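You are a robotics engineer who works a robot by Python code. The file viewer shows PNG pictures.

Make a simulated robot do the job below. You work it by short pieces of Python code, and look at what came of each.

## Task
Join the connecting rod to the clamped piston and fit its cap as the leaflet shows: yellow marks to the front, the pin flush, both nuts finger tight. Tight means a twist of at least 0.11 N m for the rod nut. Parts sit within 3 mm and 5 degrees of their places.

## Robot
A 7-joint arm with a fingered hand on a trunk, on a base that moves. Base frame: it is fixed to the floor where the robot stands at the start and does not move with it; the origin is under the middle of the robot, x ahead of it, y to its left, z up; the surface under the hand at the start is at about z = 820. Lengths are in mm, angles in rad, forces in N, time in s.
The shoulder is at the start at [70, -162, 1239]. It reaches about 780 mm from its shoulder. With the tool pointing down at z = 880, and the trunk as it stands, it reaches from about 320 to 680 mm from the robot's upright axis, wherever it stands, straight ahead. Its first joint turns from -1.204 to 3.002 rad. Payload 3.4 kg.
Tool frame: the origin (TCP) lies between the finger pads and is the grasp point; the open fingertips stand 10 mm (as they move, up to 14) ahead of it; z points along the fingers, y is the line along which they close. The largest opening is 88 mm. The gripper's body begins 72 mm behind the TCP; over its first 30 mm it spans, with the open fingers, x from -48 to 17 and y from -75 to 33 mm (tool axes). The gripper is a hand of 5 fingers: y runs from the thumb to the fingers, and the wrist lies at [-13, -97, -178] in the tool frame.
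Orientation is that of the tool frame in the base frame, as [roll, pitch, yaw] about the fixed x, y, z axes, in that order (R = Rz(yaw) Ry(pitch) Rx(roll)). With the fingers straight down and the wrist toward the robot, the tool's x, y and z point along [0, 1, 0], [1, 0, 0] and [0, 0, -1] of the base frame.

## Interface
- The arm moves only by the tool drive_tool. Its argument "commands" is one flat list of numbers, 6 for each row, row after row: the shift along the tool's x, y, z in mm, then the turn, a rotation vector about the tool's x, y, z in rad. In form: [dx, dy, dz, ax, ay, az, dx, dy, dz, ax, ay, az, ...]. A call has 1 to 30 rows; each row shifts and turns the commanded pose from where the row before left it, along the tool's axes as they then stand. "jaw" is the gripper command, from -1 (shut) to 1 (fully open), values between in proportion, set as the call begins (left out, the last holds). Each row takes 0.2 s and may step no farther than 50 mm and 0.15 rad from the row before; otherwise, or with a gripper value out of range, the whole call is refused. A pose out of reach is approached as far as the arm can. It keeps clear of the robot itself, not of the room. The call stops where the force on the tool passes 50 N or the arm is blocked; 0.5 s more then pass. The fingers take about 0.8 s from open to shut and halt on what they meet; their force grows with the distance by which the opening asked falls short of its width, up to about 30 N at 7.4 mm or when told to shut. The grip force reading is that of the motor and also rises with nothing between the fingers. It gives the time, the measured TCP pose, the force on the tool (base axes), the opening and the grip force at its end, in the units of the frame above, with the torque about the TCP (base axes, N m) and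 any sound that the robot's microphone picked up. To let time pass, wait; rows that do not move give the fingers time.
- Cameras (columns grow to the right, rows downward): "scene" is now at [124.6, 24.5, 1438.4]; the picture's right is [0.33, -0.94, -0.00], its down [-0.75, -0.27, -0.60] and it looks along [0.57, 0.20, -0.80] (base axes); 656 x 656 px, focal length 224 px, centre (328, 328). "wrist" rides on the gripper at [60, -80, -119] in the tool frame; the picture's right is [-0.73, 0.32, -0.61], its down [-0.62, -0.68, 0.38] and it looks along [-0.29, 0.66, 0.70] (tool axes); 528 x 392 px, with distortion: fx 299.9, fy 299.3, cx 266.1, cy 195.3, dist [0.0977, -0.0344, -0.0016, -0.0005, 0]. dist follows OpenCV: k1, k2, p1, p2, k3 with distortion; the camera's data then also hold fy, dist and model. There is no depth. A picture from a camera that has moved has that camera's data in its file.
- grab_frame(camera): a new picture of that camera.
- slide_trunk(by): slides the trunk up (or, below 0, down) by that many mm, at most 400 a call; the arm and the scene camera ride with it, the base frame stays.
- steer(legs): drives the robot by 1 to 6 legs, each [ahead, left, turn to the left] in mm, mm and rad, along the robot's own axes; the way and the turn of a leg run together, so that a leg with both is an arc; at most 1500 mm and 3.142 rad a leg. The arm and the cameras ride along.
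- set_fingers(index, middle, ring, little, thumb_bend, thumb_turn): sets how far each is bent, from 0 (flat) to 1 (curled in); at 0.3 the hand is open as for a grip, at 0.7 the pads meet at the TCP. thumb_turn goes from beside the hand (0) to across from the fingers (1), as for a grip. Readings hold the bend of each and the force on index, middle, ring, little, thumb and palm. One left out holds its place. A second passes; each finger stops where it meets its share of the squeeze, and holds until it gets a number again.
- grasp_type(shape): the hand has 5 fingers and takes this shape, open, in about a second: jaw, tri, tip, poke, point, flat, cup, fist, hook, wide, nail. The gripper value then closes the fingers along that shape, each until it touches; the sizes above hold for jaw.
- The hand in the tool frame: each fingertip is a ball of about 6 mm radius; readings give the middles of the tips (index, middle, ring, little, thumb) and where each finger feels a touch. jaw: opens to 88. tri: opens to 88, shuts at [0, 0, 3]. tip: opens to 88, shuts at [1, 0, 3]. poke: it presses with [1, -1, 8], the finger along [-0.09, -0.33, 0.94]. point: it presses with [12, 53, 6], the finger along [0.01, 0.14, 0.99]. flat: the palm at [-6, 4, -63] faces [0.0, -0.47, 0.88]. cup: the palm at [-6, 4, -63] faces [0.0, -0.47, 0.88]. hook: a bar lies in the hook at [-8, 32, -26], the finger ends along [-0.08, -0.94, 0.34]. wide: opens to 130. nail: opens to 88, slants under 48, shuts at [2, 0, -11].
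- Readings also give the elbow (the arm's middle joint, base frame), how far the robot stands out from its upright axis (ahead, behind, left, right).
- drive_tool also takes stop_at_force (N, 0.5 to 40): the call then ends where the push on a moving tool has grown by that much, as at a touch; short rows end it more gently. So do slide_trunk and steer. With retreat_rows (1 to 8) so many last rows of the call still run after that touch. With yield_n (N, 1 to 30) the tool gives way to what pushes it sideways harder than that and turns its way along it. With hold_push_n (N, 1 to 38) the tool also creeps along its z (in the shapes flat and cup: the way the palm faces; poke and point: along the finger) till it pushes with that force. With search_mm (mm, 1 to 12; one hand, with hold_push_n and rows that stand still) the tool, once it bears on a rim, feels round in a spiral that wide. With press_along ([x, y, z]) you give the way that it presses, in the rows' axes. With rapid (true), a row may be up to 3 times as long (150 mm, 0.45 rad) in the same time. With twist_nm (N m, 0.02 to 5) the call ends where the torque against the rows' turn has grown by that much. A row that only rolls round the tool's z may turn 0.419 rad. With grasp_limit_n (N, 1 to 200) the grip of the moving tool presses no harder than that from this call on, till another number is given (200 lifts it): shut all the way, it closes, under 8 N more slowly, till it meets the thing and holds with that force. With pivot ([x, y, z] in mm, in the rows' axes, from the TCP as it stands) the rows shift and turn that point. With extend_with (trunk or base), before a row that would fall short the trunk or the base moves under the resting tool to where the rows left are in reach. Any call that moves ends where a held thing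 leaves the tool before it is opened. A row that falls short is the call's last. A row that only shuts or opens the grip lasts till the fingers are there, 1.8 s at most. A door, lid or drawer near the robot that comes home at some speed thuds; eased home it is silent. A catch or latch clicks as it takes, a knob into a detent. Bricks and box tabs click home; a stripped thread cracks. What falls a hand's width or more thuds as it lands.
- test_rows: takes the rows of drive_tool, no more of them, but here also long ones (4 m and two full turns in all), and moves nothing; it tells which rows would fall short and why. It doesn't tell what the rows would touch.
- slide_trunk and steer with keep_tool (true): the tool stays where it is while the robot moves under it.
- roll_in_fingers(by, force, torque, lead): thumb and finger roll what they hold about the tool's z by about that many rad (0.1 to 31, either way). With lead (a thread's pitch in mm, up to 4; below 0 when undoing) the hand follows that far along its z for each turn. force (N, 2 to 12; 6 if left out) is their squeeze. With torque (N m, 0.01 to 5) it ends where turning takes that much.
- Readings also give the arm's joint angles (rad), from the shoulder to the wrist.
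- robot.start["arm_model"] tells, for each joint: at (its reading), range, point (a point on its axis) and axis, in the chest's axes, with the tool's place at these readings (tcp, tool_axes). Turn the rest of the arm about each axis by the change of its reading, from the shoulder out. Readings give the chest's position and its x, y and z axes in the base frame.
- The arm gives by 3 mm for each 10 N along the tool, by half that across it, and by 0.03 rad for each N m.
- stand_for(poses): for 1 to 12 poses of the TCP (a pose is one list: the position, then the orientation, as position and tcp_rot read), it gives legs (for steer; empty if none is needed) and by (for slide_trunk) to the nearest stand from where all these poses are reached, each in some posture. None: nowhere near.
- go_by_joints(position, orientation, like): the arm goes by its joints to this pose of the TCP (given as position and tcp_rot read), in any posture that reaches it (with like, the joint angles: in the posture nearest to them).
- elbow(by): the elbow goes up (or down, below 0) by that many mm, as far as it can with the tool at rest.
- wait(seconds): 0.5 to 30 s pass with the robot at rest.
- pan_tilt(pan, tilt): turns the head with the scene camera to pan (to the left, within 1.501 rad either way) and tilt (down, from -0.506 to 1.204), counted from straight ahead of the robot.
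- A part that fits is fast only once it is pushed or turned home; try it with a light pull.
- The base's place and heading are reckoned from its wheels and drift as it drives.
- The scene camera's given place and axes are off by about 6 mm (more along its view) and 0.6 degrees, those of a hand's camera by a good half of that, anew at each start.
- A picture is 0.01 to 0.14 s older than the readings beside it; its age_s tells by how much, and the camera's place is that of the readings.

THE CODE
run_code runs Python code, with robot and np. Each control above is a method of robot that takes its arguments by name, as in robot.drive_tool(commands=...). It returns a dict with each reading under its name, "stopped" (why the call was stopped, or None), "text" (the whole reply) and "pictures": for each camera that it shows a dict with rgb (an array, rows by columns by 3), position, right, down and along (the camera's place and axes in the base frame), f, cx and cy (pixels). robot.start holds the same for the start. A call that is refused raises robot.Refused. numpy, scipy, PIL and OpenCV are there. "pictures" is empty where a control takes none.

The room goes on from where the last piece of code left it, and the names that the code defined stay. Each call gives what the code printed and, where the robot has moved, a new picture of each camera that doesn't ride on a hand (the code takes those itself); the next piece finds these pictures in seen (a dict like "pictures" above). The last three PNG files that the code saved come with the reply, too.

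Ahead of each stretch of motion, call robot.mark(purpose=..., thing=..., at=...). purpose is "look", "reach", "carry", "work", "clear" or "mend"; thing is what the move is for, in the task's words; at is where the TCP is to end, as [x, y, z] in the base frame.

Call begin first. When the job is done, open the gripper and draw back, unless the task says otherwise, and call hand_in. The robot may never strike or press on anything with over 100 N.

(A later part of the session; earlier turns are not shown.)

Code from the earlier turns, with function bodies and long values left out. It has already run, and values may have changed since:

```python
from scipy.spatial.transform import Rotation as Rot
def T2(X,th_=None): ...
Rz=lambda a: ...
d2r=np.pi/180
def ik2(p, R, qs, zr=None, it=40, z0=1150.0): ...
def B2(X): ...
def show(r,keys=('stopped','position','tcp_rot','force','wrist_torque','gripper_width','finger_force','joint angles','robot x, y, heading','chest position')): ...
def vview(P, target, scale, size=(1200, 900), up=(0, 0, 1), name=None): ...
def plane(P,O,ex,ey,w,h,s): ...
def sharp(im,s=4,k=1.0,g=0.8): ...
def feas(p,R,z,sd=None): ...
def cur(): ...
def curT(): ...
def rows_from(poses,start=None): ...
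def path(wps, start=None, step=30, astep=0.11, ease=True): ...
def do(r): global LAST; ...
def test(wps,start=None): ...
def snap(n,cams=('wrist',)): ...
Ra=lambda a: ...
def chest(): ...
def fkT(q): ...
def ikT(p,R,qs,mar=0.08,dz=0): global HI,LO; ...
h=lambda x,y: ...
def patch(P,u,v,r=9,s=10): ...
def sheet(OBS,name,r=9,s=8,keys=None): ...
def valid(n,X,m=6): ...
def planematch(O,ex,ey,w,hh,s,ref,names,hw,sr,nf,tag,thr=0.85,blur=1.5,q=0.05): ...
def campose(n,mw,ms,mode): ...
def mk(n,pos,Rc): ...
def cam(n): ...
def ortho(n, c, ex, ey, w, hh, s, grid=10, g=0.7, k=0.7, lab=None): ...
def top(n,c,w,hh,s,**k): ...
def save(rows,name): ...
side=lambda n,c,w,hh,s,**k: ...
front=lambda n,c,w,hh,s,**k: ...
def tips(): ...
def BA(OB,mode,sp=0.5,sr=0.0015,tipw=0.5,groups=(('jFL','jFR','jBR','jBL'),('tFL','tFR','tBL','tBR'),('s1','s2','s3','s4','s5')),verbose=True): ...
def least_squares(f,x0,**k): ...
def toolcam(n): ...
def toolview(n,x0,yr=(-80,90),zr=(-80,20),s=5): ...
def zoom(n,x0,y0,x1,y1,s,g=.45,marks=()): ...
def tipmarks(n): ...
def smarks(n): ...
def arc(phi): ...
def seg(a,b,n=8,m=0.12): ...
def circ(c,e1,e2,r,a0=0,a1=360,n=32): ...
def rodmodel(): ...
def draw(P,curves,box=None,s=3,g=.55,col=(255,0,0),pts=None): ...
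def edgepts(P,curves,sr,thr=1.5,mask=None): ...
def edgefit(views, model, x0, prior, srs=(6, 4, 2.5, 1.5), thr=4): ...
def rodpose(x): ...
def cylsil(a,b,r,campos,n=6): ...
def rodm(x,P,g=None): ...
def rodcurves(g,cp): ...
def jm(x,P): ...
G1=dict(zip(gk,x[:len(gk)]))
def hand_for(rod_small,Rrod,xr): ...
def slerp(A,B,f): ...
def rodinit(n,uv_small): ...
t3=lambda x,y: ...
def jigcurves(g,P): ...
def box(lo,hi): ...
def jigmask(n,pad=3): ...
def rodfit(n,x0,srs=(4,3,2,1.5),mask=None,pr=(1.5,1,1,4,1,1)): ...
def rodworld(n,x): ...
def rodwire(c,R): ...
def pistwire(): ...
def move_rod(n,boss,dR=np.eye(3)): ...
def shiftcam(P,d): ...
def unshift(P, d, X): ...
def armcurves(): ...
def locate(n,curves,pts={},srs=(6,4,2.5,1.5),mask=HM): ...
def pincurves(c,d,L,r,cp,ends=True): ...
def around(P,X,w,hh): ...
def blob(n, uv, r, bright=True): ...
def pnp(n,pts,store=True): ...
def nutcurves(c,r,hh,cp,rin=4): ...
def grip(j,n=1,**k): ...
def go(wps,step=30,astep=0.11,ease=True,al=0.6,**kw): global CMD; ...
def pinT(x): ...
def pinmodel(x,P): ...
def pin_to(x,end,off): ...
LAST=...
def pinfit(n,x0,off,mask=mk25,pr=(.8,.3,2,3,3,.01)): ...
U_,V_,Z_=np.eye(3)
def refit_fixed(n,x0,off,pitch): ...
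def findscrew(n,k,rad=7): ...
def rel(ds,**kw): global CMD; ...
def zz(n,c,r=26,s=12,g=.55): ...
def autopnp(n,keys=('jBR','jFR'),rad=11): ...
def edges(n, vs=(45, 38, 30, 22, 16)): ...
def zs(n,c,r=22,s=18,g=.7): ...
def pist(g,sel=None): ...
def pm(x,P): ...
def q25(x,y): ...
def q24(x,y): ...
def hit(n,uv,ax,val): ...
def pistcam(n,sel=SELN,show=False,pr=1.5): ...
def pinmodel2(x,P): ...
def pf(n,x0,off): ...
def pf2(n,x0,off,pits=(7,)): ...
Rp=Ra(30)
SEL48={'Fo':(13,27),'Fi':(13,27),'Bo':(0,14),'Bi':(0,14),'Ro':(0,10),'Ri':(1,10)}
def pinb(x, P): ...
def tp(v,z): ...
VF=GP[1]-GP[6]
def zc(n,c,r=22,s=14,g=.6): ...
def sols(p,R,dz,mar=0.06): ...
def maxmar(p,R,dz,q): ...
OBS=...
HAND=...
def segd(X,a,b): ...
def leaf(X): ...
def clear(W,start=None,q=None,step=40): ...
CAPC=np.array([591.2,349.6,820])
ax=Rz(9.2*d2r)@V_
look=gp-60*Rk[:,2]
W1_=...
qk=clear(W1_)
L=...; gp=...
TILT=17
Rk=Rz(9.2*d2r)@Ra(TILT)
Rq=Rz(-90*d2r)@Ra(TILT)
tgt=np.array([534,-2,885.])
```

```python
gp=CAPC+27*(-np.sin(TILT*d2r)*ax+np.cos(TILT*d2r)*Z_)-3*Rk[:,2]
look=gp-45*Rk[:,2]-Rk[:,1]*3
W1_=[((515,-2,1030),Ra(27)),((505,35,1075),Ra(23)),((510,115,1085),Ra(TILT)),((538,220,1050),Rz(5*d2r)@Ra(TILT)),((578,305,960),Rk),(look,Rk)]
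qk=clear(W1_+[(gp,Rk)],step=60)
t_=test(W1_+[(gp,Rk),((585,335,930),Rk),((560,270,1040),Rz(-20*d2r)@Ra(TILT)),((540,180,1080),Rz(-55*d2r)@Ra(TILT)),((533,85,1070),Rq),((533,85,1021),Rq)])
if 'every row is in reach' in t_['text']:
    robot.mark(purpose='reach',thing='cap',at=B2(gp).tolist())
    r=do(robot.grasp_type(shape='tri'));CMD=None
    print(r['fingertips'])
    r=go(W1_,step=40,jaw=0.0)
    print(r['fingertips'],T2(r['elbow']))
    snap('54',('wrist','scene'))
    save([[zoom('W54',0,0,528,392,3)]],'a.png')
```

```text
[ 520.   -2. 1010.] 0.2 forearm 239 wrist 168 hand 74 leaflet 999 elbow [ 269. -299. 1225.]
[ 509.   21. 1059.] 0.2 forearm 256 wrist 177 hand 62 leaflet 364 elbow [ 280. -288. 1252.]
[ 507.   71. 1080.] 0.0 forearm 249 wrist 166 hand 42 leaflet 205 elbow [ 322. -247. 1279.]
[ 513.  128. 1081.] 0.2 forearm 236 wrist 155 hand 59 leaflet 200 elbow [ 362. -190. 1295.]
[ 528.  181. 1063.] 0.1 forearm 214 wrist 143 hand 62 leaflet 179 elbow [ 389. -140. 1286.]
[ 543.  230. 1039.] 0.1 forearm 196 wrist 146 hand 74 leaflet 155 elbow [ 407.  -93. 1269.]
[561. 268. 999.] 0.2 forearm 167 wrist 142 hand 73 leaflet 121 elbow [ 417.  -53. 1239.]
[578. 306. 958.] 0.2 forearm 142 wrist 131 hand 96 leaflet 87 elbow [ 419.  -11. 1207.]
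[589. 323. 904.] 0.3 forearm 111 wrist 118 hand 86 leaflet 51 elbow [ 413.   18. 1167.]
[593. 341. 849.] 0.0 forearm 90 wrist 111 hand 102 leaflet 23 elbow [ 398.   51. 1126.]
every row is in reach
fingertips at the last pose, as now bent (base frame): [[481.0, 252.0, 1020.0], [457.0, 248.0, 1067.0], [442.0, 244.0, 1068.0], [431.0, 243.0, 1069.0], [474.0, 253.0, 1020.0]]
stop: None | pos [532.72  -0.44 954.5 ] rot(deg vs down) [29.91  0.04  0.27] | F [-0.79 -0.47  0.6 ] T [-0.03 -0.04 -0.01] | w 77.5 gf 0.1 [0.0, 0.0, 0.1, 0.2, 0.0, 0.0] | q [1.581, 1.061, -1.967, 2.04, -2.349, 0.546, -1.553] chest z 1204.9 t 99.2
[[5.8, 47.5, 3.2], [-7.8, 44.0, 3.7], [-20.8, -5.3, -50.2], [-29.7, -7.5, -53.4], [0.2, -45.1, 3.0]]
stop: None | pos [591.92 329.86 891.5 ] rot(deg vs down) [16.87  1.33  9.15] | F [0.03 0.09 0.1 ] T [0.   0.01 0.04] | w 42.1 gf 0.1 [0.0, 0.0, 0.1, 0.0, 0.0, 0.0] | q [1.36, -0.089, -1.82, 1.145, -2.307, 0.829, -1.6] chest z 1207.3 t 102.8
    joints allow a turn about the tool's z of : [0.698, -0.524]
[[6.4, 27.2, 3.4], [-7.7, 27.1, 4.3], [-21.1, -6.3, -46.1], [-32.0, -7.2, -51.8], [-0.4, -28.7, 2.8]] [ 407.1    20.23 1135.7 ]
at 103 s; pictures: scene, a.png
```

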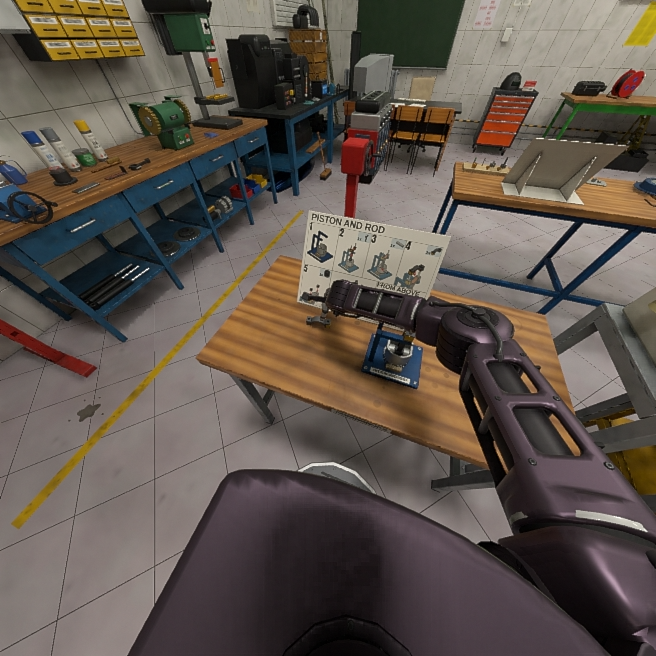

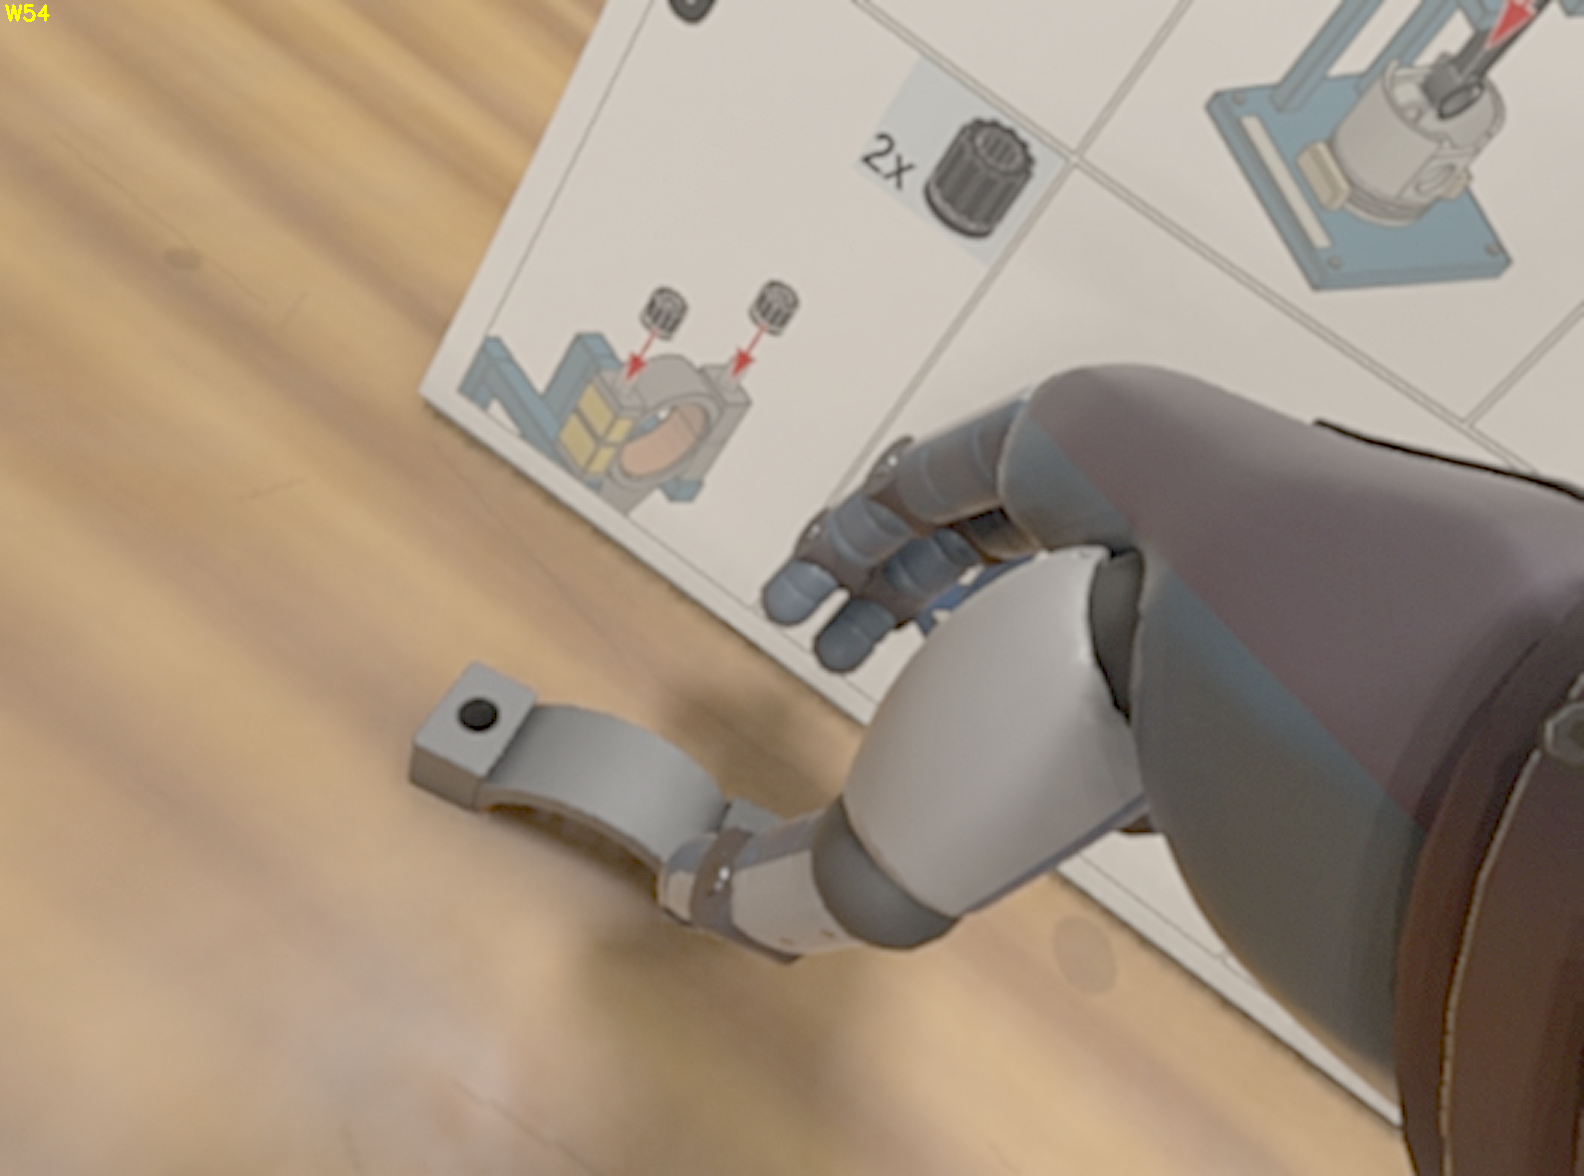

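```python
save([[zoom('W54',125,210,275,305,11,.6)]],'a.png')
P=cam('W54');print(P['position'])
def capw(g,pose):
    # g: boss height, half thickness, boss inner, boss outer, arch Ro, arch Ri, arch half thickness, hole x, hole r
    hb,tb,bi,bo,Ro,Ri,ta,hx,hr=g;X,Y,Z=np.eye(3);C={}
    for nm,s in(('L',1),('R',-1)):
        C[nm+'hole']=circ((s*hx,0,hb),X,Y,hr,0,340,18)
        C[nm+'tf']=seg((s*bi,-tb,hb),(s*bo,-tb,hb),6,.15);C[nm+'tb']=seg((s*bi,tb,hb),(s*bo,tb,hb),6,.15)
        C[nm+'to']=seg((s*bo,-tb,hb),(s*bo,tb,hb),7,.15);C[nm+'ti']=seg((s*bi,-tb,hb),(s*bi,tb,hb),7,.15)
        C[nm+'bf']=seg((s*bi,-tb,0),(s*bo,-tb,0),6,.15);C[nm+'vo']=seg((s*bo,-tb,0),(s*bo,-tb,hb),5,.2);C[nm+'vi']=seg((s*bi,-tb,0),(s*bi,-tb,hb),5,.2)
    C['of']=circ((0,-ta,0),X,Z,Ro,45,135,19);C['ob']=circ((0,ta,0),X,Z,Ro,45,135,19);C['if']=circ((0,-ta,0),X,Z,Ri,20,160,29)
    t,R=pose;return {k:c@R.T+t for k,c in C.items()}
def capT(u,v,yaw,z=820): return np.array([u,v,z]),Rz(yaw*d2r)@np.array([[0,1,0],[1,0,0],[0,0,1.]])   # x along +v, y along +u (mirror; the cap is symmetric)
gc=[20,10,24,40,28,24,9,32,4.3]
save([[draw(P,list(capw(gc,capT(591.2,349.6,9.2)).values()),(125,210,275,305),11)]],'b.png')
print(G1)
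```

```text
[ 504.93  337.63 1024.99]
{'t': np.float64(9.705014213502144), 'ts': np.float64(9.77596110662756), 'ri': np.float64(9.518618882497407), 'ro': np.float64(14.218989033801924), 'hs': np.float64(6.800469285185205), 'w1': np.float64(8.190293313610791), 'w2': np.float64(11.049441874839095), 'w3': np.float64(21.89789271344679), 'fl': np.float64(3.2230844244502332), 'a0': np.float64(103.75329096298051), 'a1': np.float64(128.39018315736794), 'W': np.float64(39.889175557972635), 'ws': np.float64(32.0203025972069), 'rs': np.float64(3.735084600487854), 'at': np.float64(163.00000040499486), 'Rb': np.float64(23.15563754356374), 'a2': np.float64(79.65266712359109), 'fine': 1}
at 103 s; pictures: a.png, b.png
```

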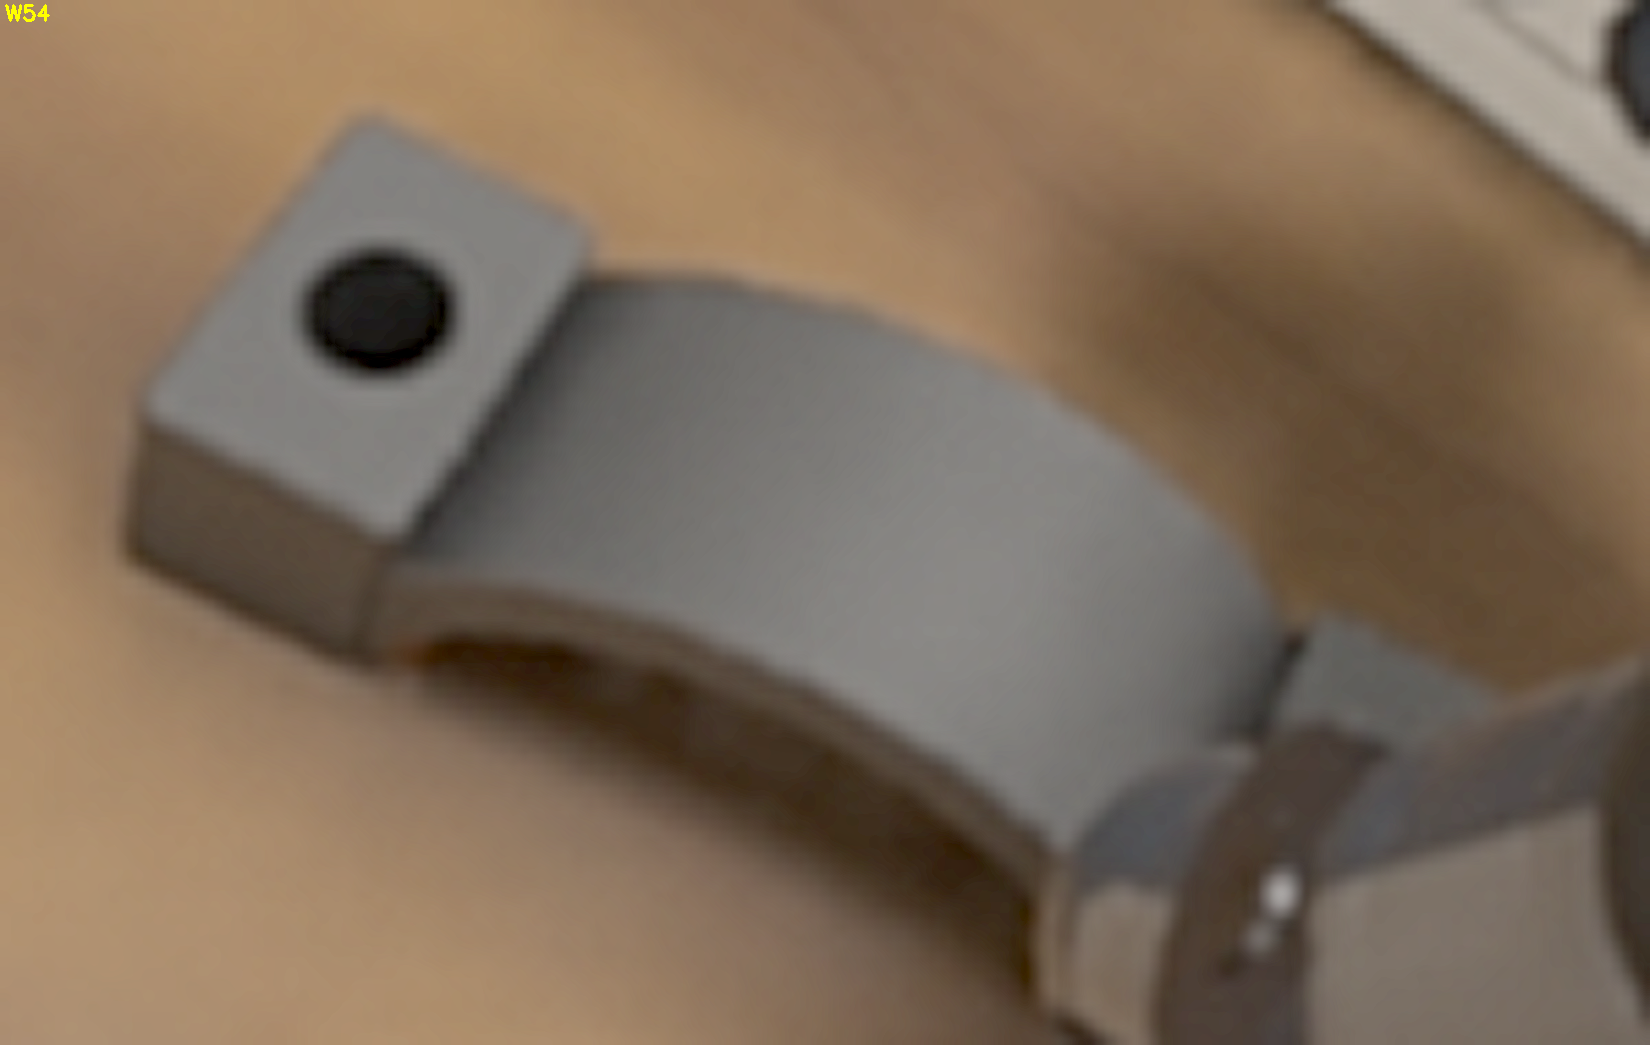

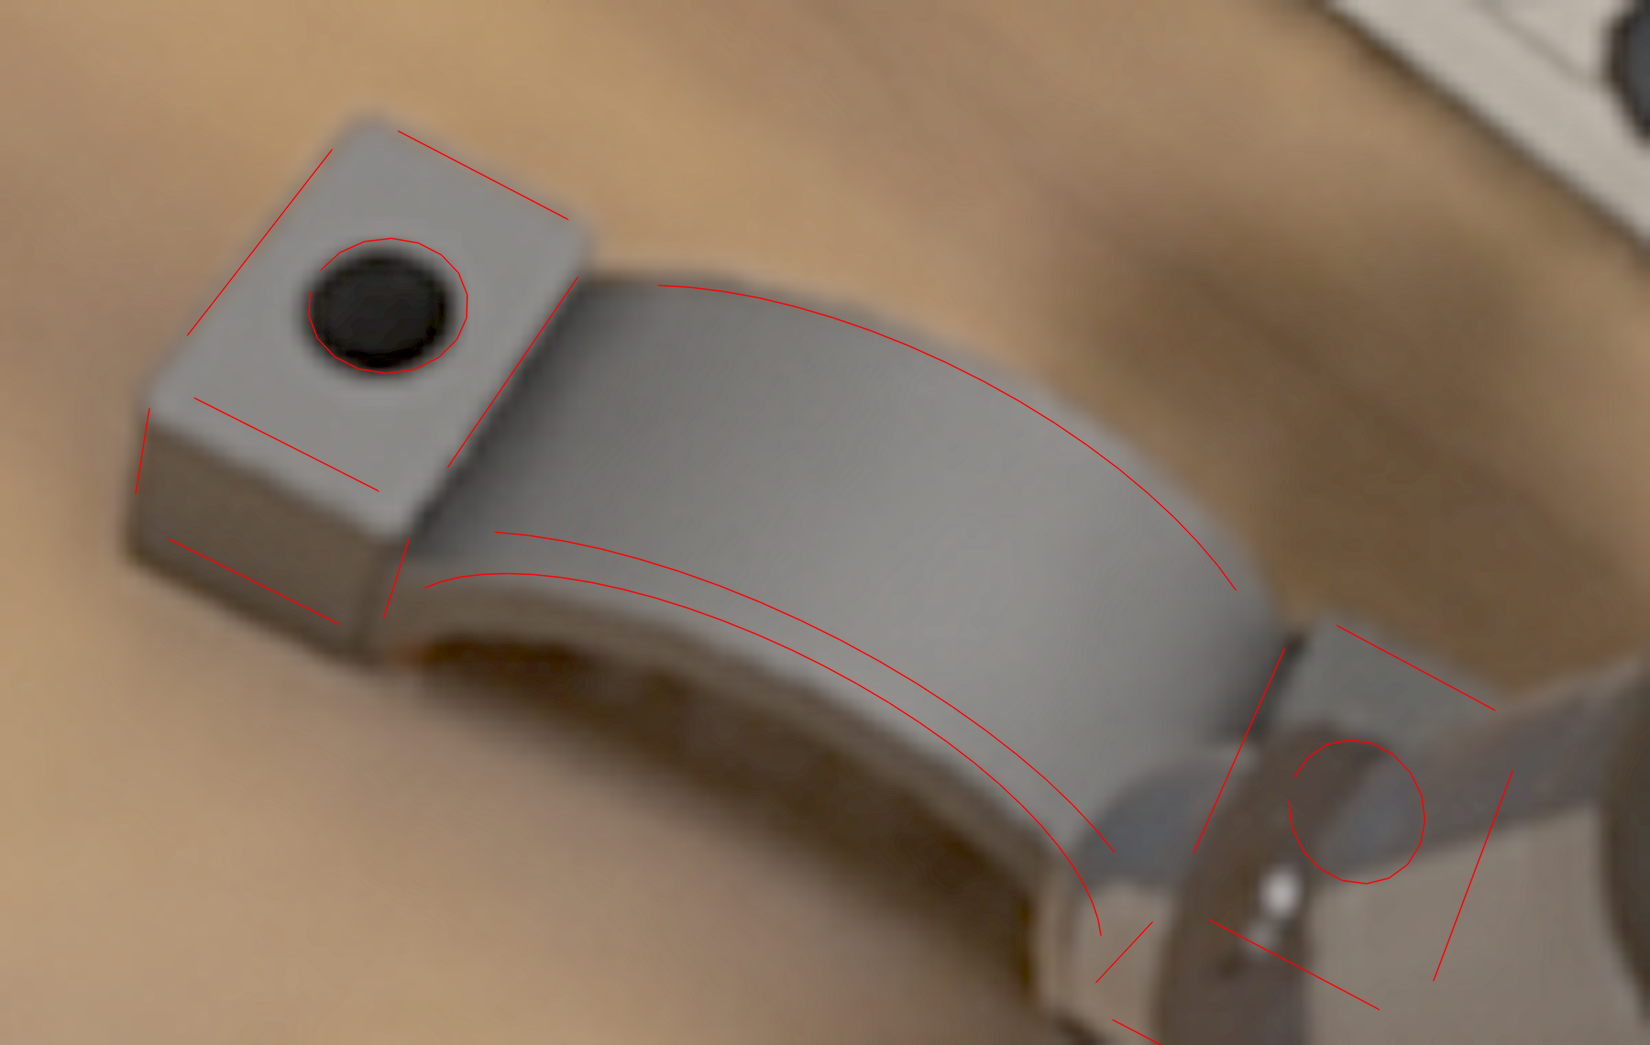

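```python
K54={'Lhole':(0,18),'Ltf':(0,6),'Ltb':(0,6),'Lto':(0,7),'Lti':(0,7),'Lbf':(0,6),'Lvo':(0,5),'Rtb':(0,5),'Rti':(5,7),'of':(0,16),'ob':(0,19),'if':(0,22)}
def m(x,P):
    C=capw(x[3:],capT(*x[:3]));return [C[k][a:b] for k,(a,b) in K54.items()]
x0=[590.6,349.6,9.2,19.5,12,24,40.3,28.3,23.2,12,32.1,4.1]
xc,sd,E,e=edgefit([(P,None)],m,x0,[2,2,2,3,2,2,2,2,2,2,.3,1],srs=(3,2,1.5,1.5),thr=2);print(xc,sd,e)
save([[draw(P,m(xc,P),(125,210,275,305),11,pts=E[0])]],'b.png')
gc=xc[3:].copy()
```

```text
[590.15 348.83   9.68  21.59  11.03  24.44  40.15  28.7   23.43  11.17  32.49   3.94] [0.13 0.1  0.13 0.36 0.1  0.11 0.15 0.26 0.27 0.06 0.14 0.06] 0.11012982099571378
at 103 s; pictures: b.png
```

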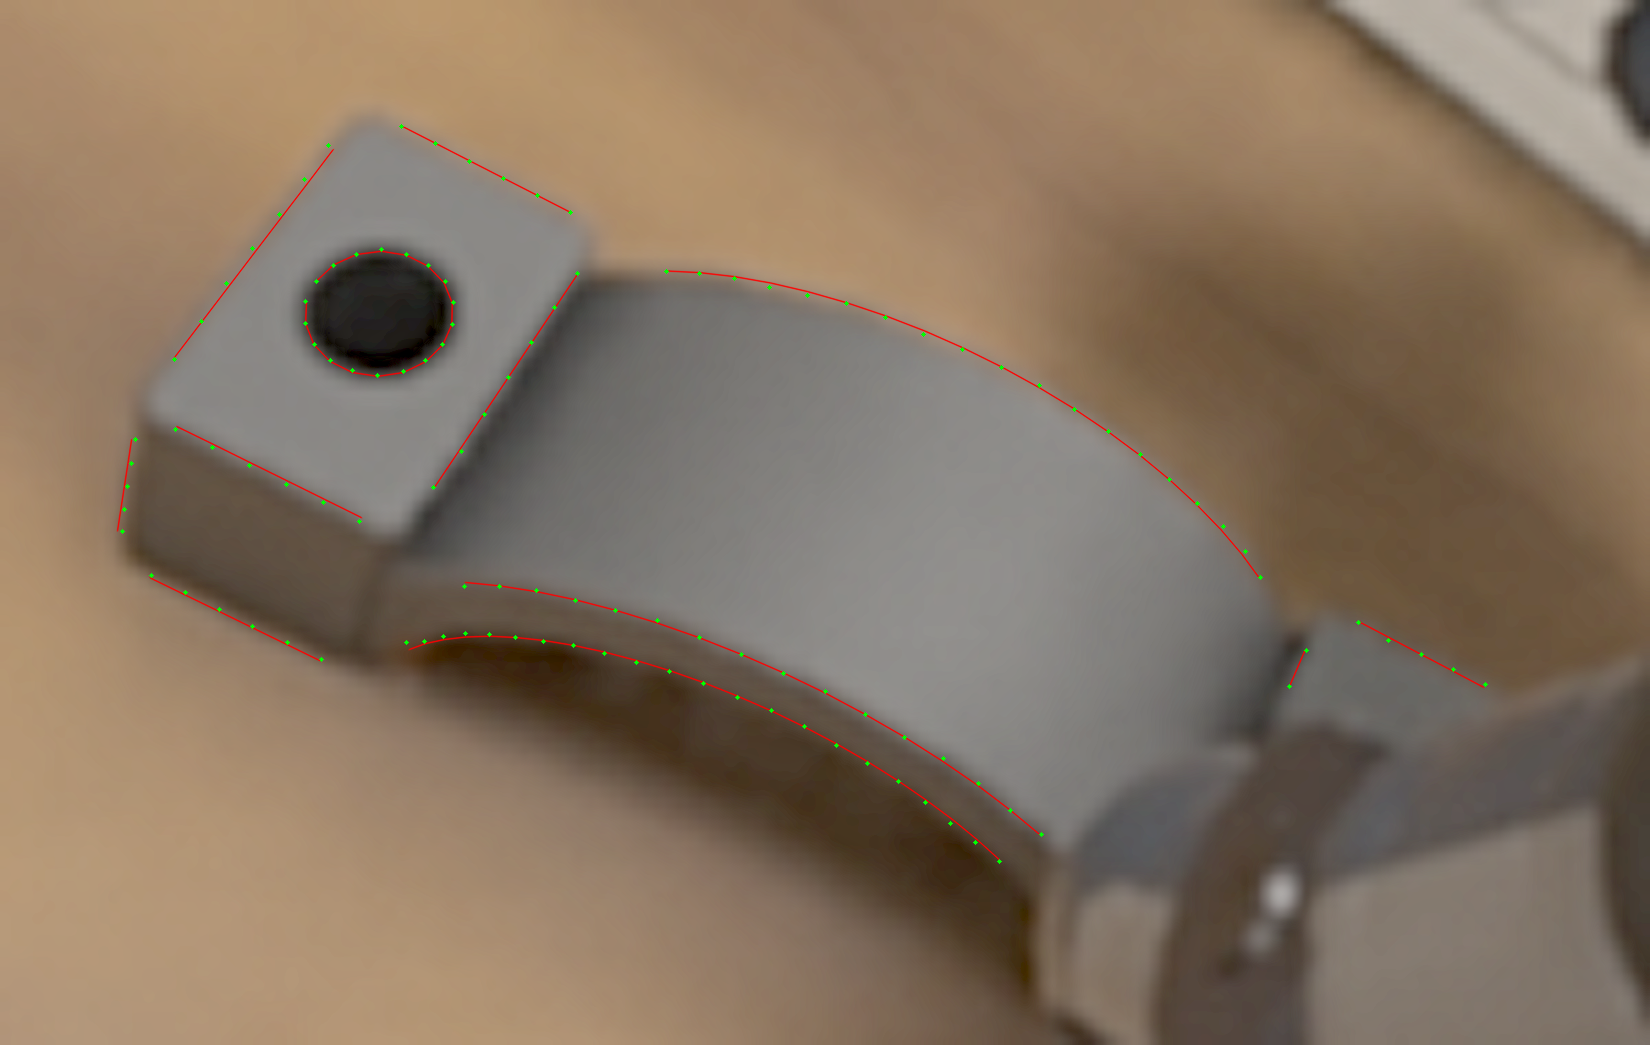

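```python
def m2(x,P):
    g=x[4:].copy();g[7]=32.1;w=(g[3]-g[2])/2;g[2]=32.1-w;g[3]=32.1+w
    C=capw(g,capT(*x[:4]));return [C[k][a:b] for k,(a,b) in K54.items()]
xc2,sd,E,e=edgefit([(P,None)],m2,np.r_[xc[:3],821,xc[3:]],[2,2,2,1.5,3,2,2,2,2,2,2,.3,1],srs=(2,1.5,1.5),thr=2);print(xc2,sd,e)
gc=xc2[4:].copy();gc[7]=32.1;w=(gc[3]-gc[2])/2;gc[2]=32.1-w;gc[3]=32.1+w
Rk=Rz(xc2[2]*d2r)@Ra(TILT);cc=np.array([xc2[0],xc2[1],xc2[3]])
rad=(gc[4]+gc[5])/2+2.6-0.6
gp=cc-rad*Rk[:,2]+0.3*Rk[:,1];print(gc,rad,gp)
robot.mark(purpose='reach',thing='cap',at=B2(gp).tolist())
CMD=None
r=go([(gp-15*Rk[:,2],Rk),(gp,Rk)],step=14,jaw=-0.12)
print(r['fingertips'],T2(r['elbow']))
snap('55')
def capfit(n,pose0,K,pr=(1.5,1.5,1.5,2,2,2),srs=(4,3,2,1.5),mask=None,box=(100,150,330,320),s=7):
    # pose of the cap in the tool frame
    T=toolcam(n);t0,R0=pose0
    def ps(x): return t0+x[:3],Rot.from_rotvec(x[3:]*d2r).as_matrix()@R0
    def mm(x,P): C=capw(gc,ps(x));return [C[k][a:b] for k,(a,b) in K.items()]
    x,sd,E,e=edgefit([(T,mask)],mm,np.zeros(6),pr,srs=srs,thr=2);print(n,'cap shift',x,'sd',sd,round(e,2),'centre in tool',ps(x)[0])
    return ps(x),draw(T,mm(x,T),box,s,pts=E[0])
p,R=curT();t,Rc_=capT(*xc2[:4]);pose55=(R.T@(t-p),R.T@Rc_)
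T=toolcam('W55')
save([[draw(T,list(capw(gc,pose55).values()),(100,150,330,320),7)]],'a.png')
```

```text
[589.49 348.77   9.71 821.53  21.49  10.92  24.49  40.1   28.51  23.28  11.08  32.49   3.91] [0.25 0.12 0.13 0.65 0.39 0.1  1.42 1.42 0.3  0.29 0.06 0.3  0.07] 0.11923812965868921
[21.49 10.92 24.3  39.9  28.51 23.28 11.08 32.1   3.91] 27.893602827648095 [591.16 340.78 848.21]
stop: None | pos [593.08 339.82 848.  ] rot(deg vs down) [16.9   1.64  9.64] | F [-0.76 -0.38  0.4 ] T [ 0.01 -0.    0.01] | w 38.6 gf 0.1 [0.1, 0.0, 0.1, 0.1, 0.0, 0.1] | q [1.185, -0.141, -1.679, 0.99, -2.429, 0.817, -1.744] chest z 1204.1 t 104.3
    joints allow a turn about the tool's z of : [0.524, -0.524]
[[6.6, 25.5, 2.8], [-8.8, 26.3, 3.2], [-21.1, -6.3, -46.1], [-30.8, -7.3, -51.4], [-0.1, -26.1, 2.0]] [ 387.49   37.13 1088.1 ]
at 104 s; pictures: scene, a.png
```

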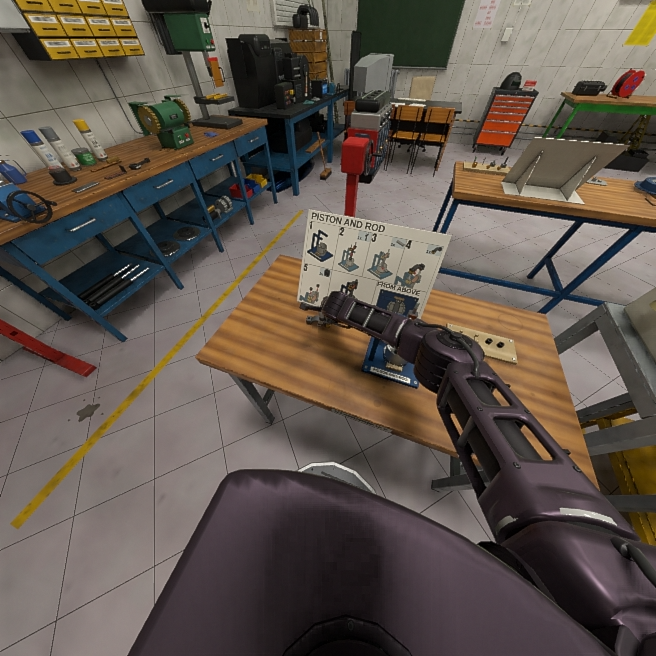

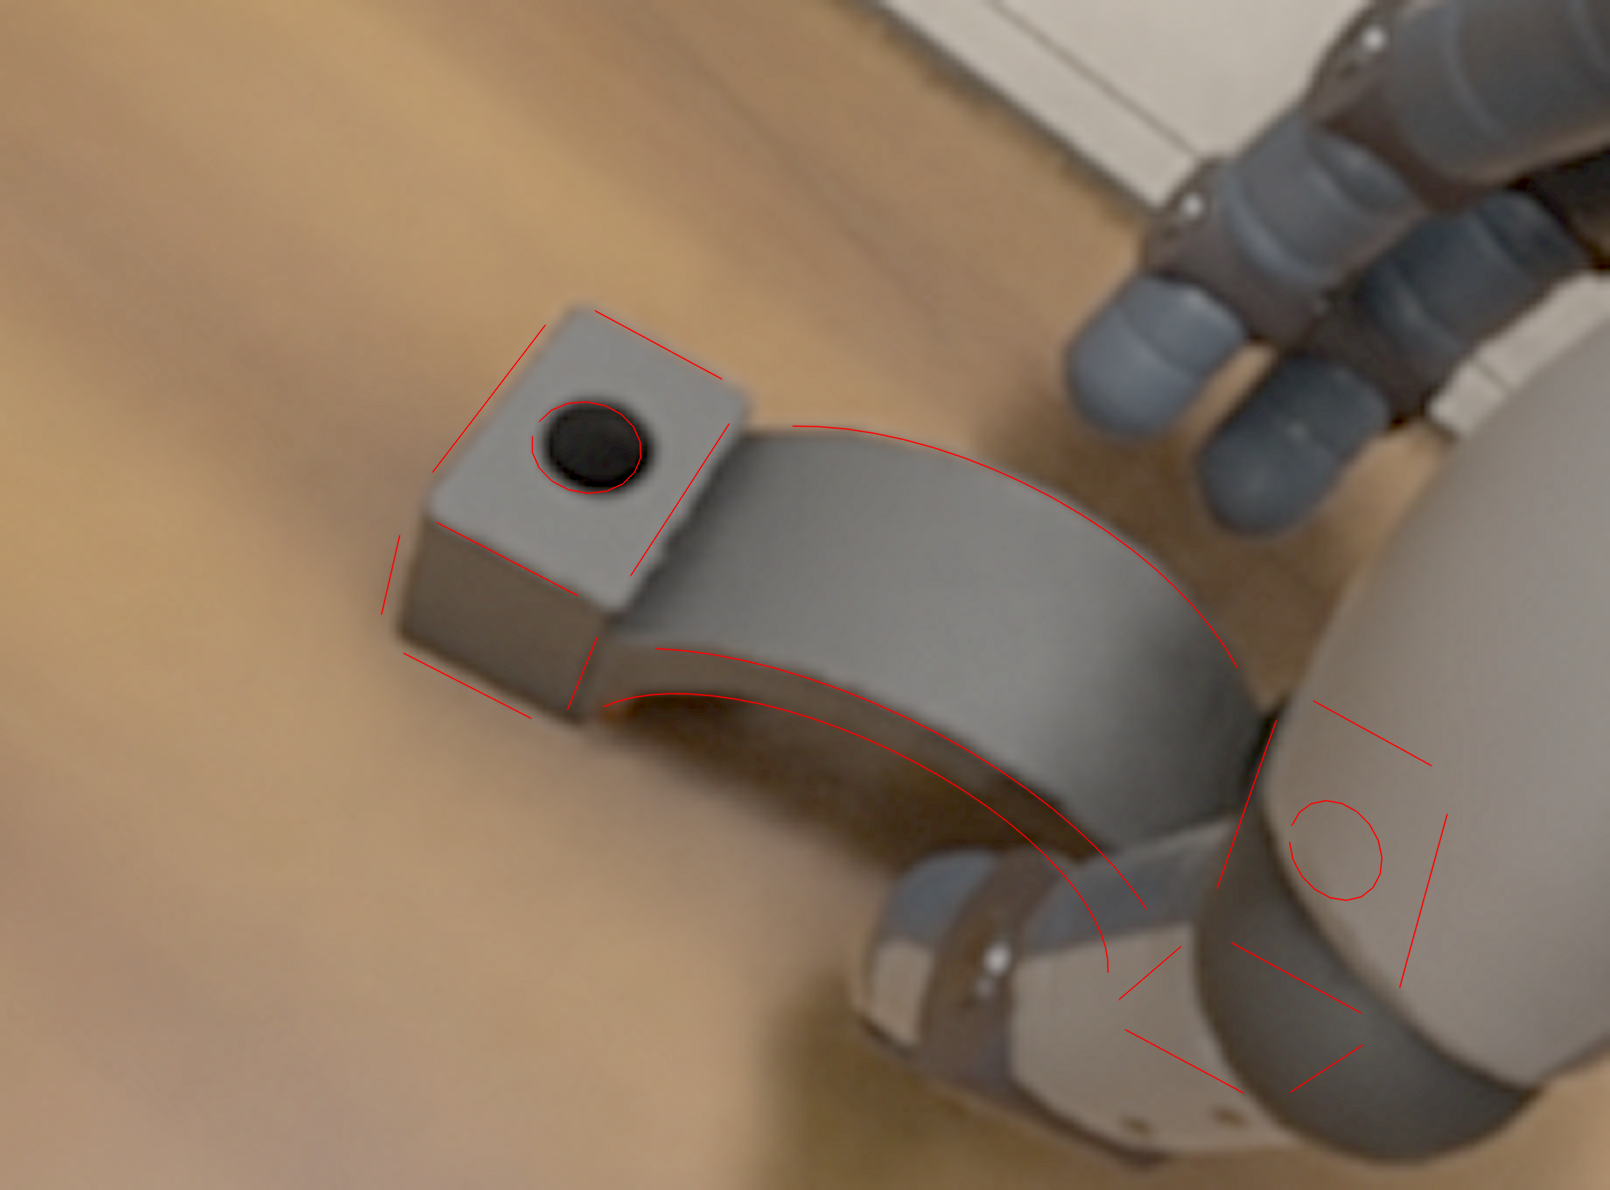

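```python
K55={'Lhole':(0,18),'Ltf':(0,6),'Ltb':(0,6),'Lto':(0,7),'Lti':(0,7),'Lbf':(0,6),'Lvo':(0,5),'of':(0,14),'ob':(0,19),'if':(0,18)}
ps55,im=capfit('W55',pose55,K55,pr=(1.5,1.5,2,.3,.3,.3))
print(pose55[0])
# joint fit of both views: the cap's size and the camera's height
P4,P5=cam('W54'),cam('W55');P4['i']=0;P5['i']=1
def m3(x,P):
    g=x[7:].copy();C=capw(g,capT(x[0],x[1],x[2],x[3]));d=x[4:7]*(P['i'])
    return [C[k][a:b]-d for k,(a,b) in (K55 if P['i'] else K54).items()]
x,sd,E,e=edgefit([(P4,None),(P5,None)],m3,np.r_[xc2[:4],0,0,0,gc],[2,2,1,1.5,.9,.9,.9,3,2,.5,.5,2,2,2,.2,1],srs=(3,2,1.5,1.5),thr=2);print(x,sd,e)
p,R=curT();print('centre in tool',R.T@(np.array([x[0],x[1],x[3]])-p-x[4:7]))
save([[im]],'a.png')
```

```text
W55 cap shift [-0.98  1.4   1.27 -0.17 -0.06 -0.15] sd [0.09 0.24 0.32 0.18 0.24 0.21] 0.17 centre in tool [ 0.31 -0.53 29.34]
[ 1.3  -1.93 28.07]
[589.46 348.75   9.68 821.79  -1.22   0.37   1.26  21.22  10.95  24.23  39.82  28.33  23.11  11.07  32.21   3.95] [0.42 0.12 0.11 1.   0.23 0.12 0.48 0.24 0.08 0.13 0.2  0.21 0.19 0.07 0.16 0.05] 0.12729805849421147
centre in tool [ 0.45 -0.82 28.86]
at 104 s; pictures: a.png
```

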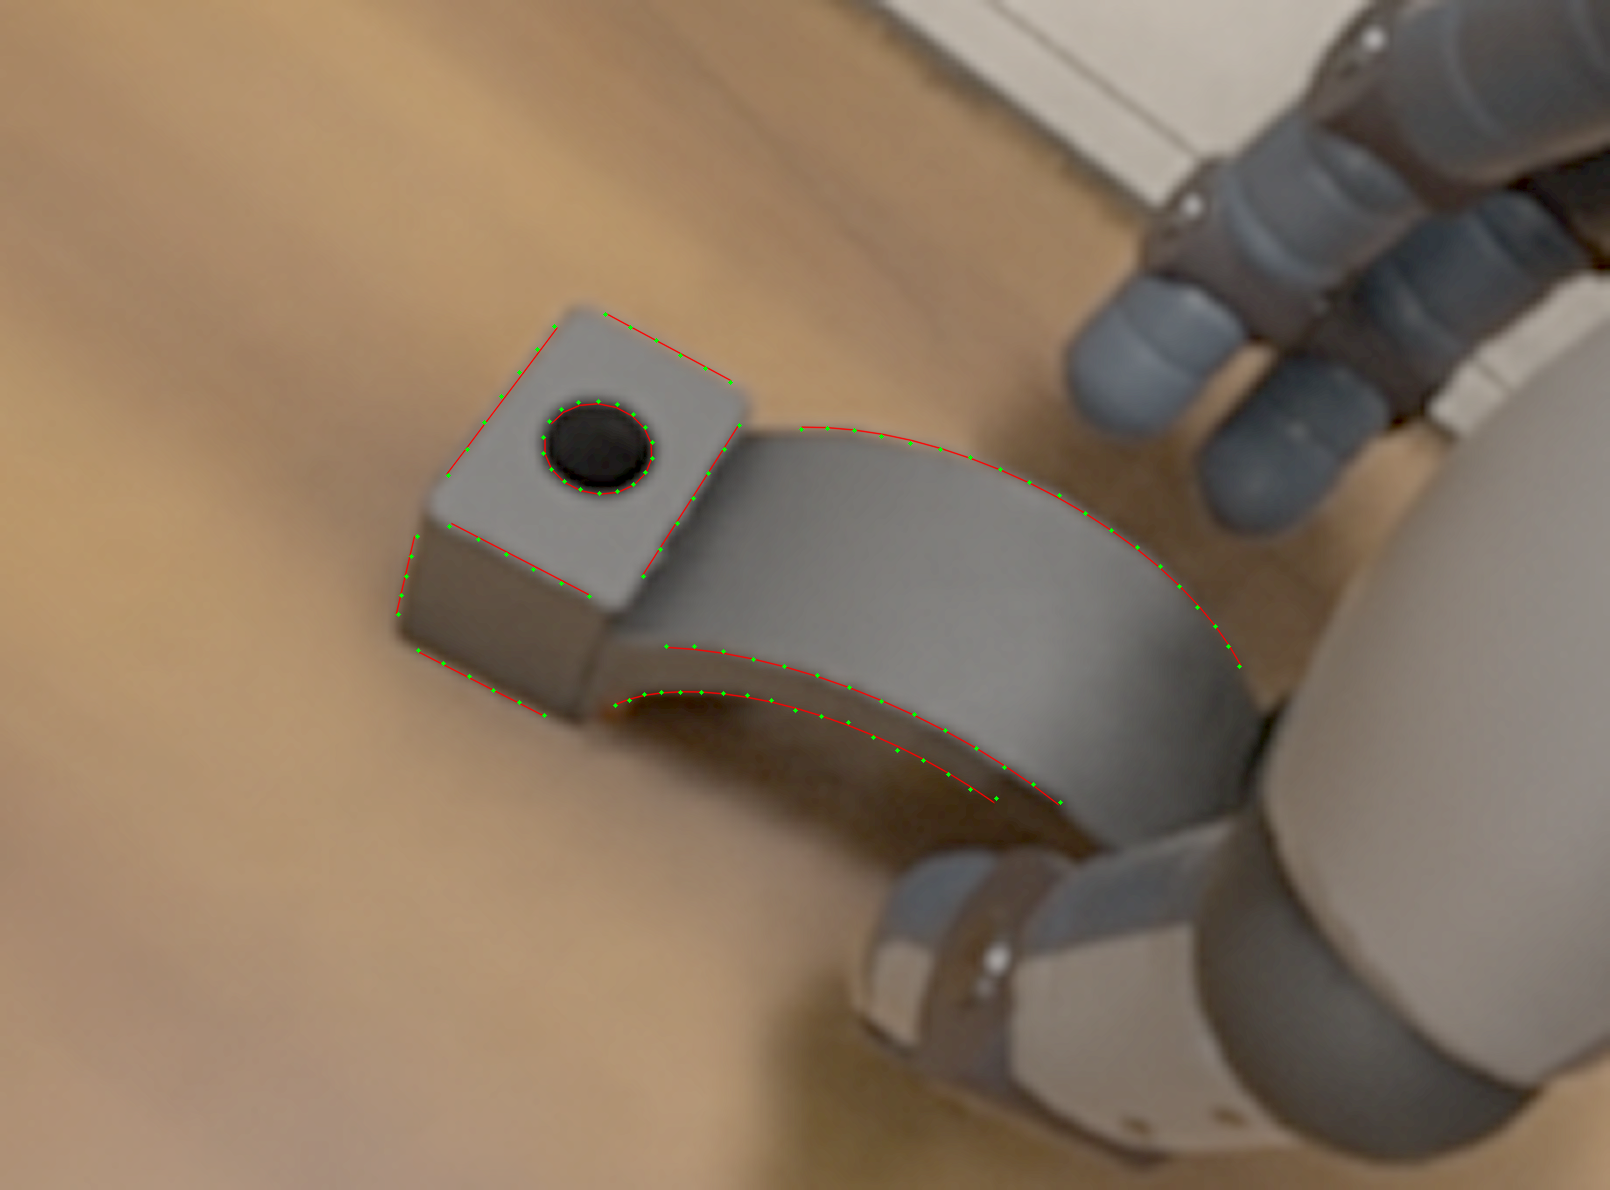

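```python
r=do(robot.drive_tool(commands=[0,-0.3,1.4,0,0,0]+[0.]*30,jaw=-1,grasp_limit_n=15));CMD=None
print(r['fingertips'],r.get('touch'))
snap('56')
K56={'Lhole':(0,18),'Ltf':(0,6),'Ltb':(0,6),'Lto':(0,7),'Lti':(0,7),'Lbf':(0,6),'Lvo':(0,5),'of':(0,9),'ob':(0,8),'if':(0,13)}
ps56,im=capfit('W56',(ps55[0]-[0,-.3,1.4],ps55[1]),K56)
save([[im]],'a.png')
```

```text
stop: None | pos [591.76 340.9  846.3 ] rot(deg vs down) [16.9   1.64  9.64] | F [-0.6   0.41 -0.3 ] T [0.02 0.03 0.  ] | w 17.6 gf 14.9 [7.3, 6.1, 0.1, 0.0, 13.2, 0.1] | q [1.182, -0.143, -1.681, 0.986, -2.433, 0.813, -1.74] chest z 1204.1 t 105.9
    mean force : [0.24, 0.03, 0.03]
    touch : [[8.1, 9.8, 3.3], [-8.5, 10.3, 2.9], None, None, [0.3, -11.2, 2.1]]
    joints allow a turn about the tool's z of : [0.524, -0.524]
[[7.2, 13.8, 2.4], [-8.2, 13.5, 3.2], [-21.0, -5.9, -49.4], [-30.1, -7.1, -55.1], [0.8, -16.1, 2.4]] [[8.1, 9.8, 3.3], [-8.5, 10.3, 2.9], None, None, [0.3, -11.2, 2.1]]
W56 cap shift [-0.08  0.2  -0.78 -0.06 -0.38 -0.15] sd [0.13 0.34 0.56 0.25 0.6  0.44] 0.17 centre in tool [ 0.23 -0.03 27.16]
at 106 s; pictures: scene, a.png
```

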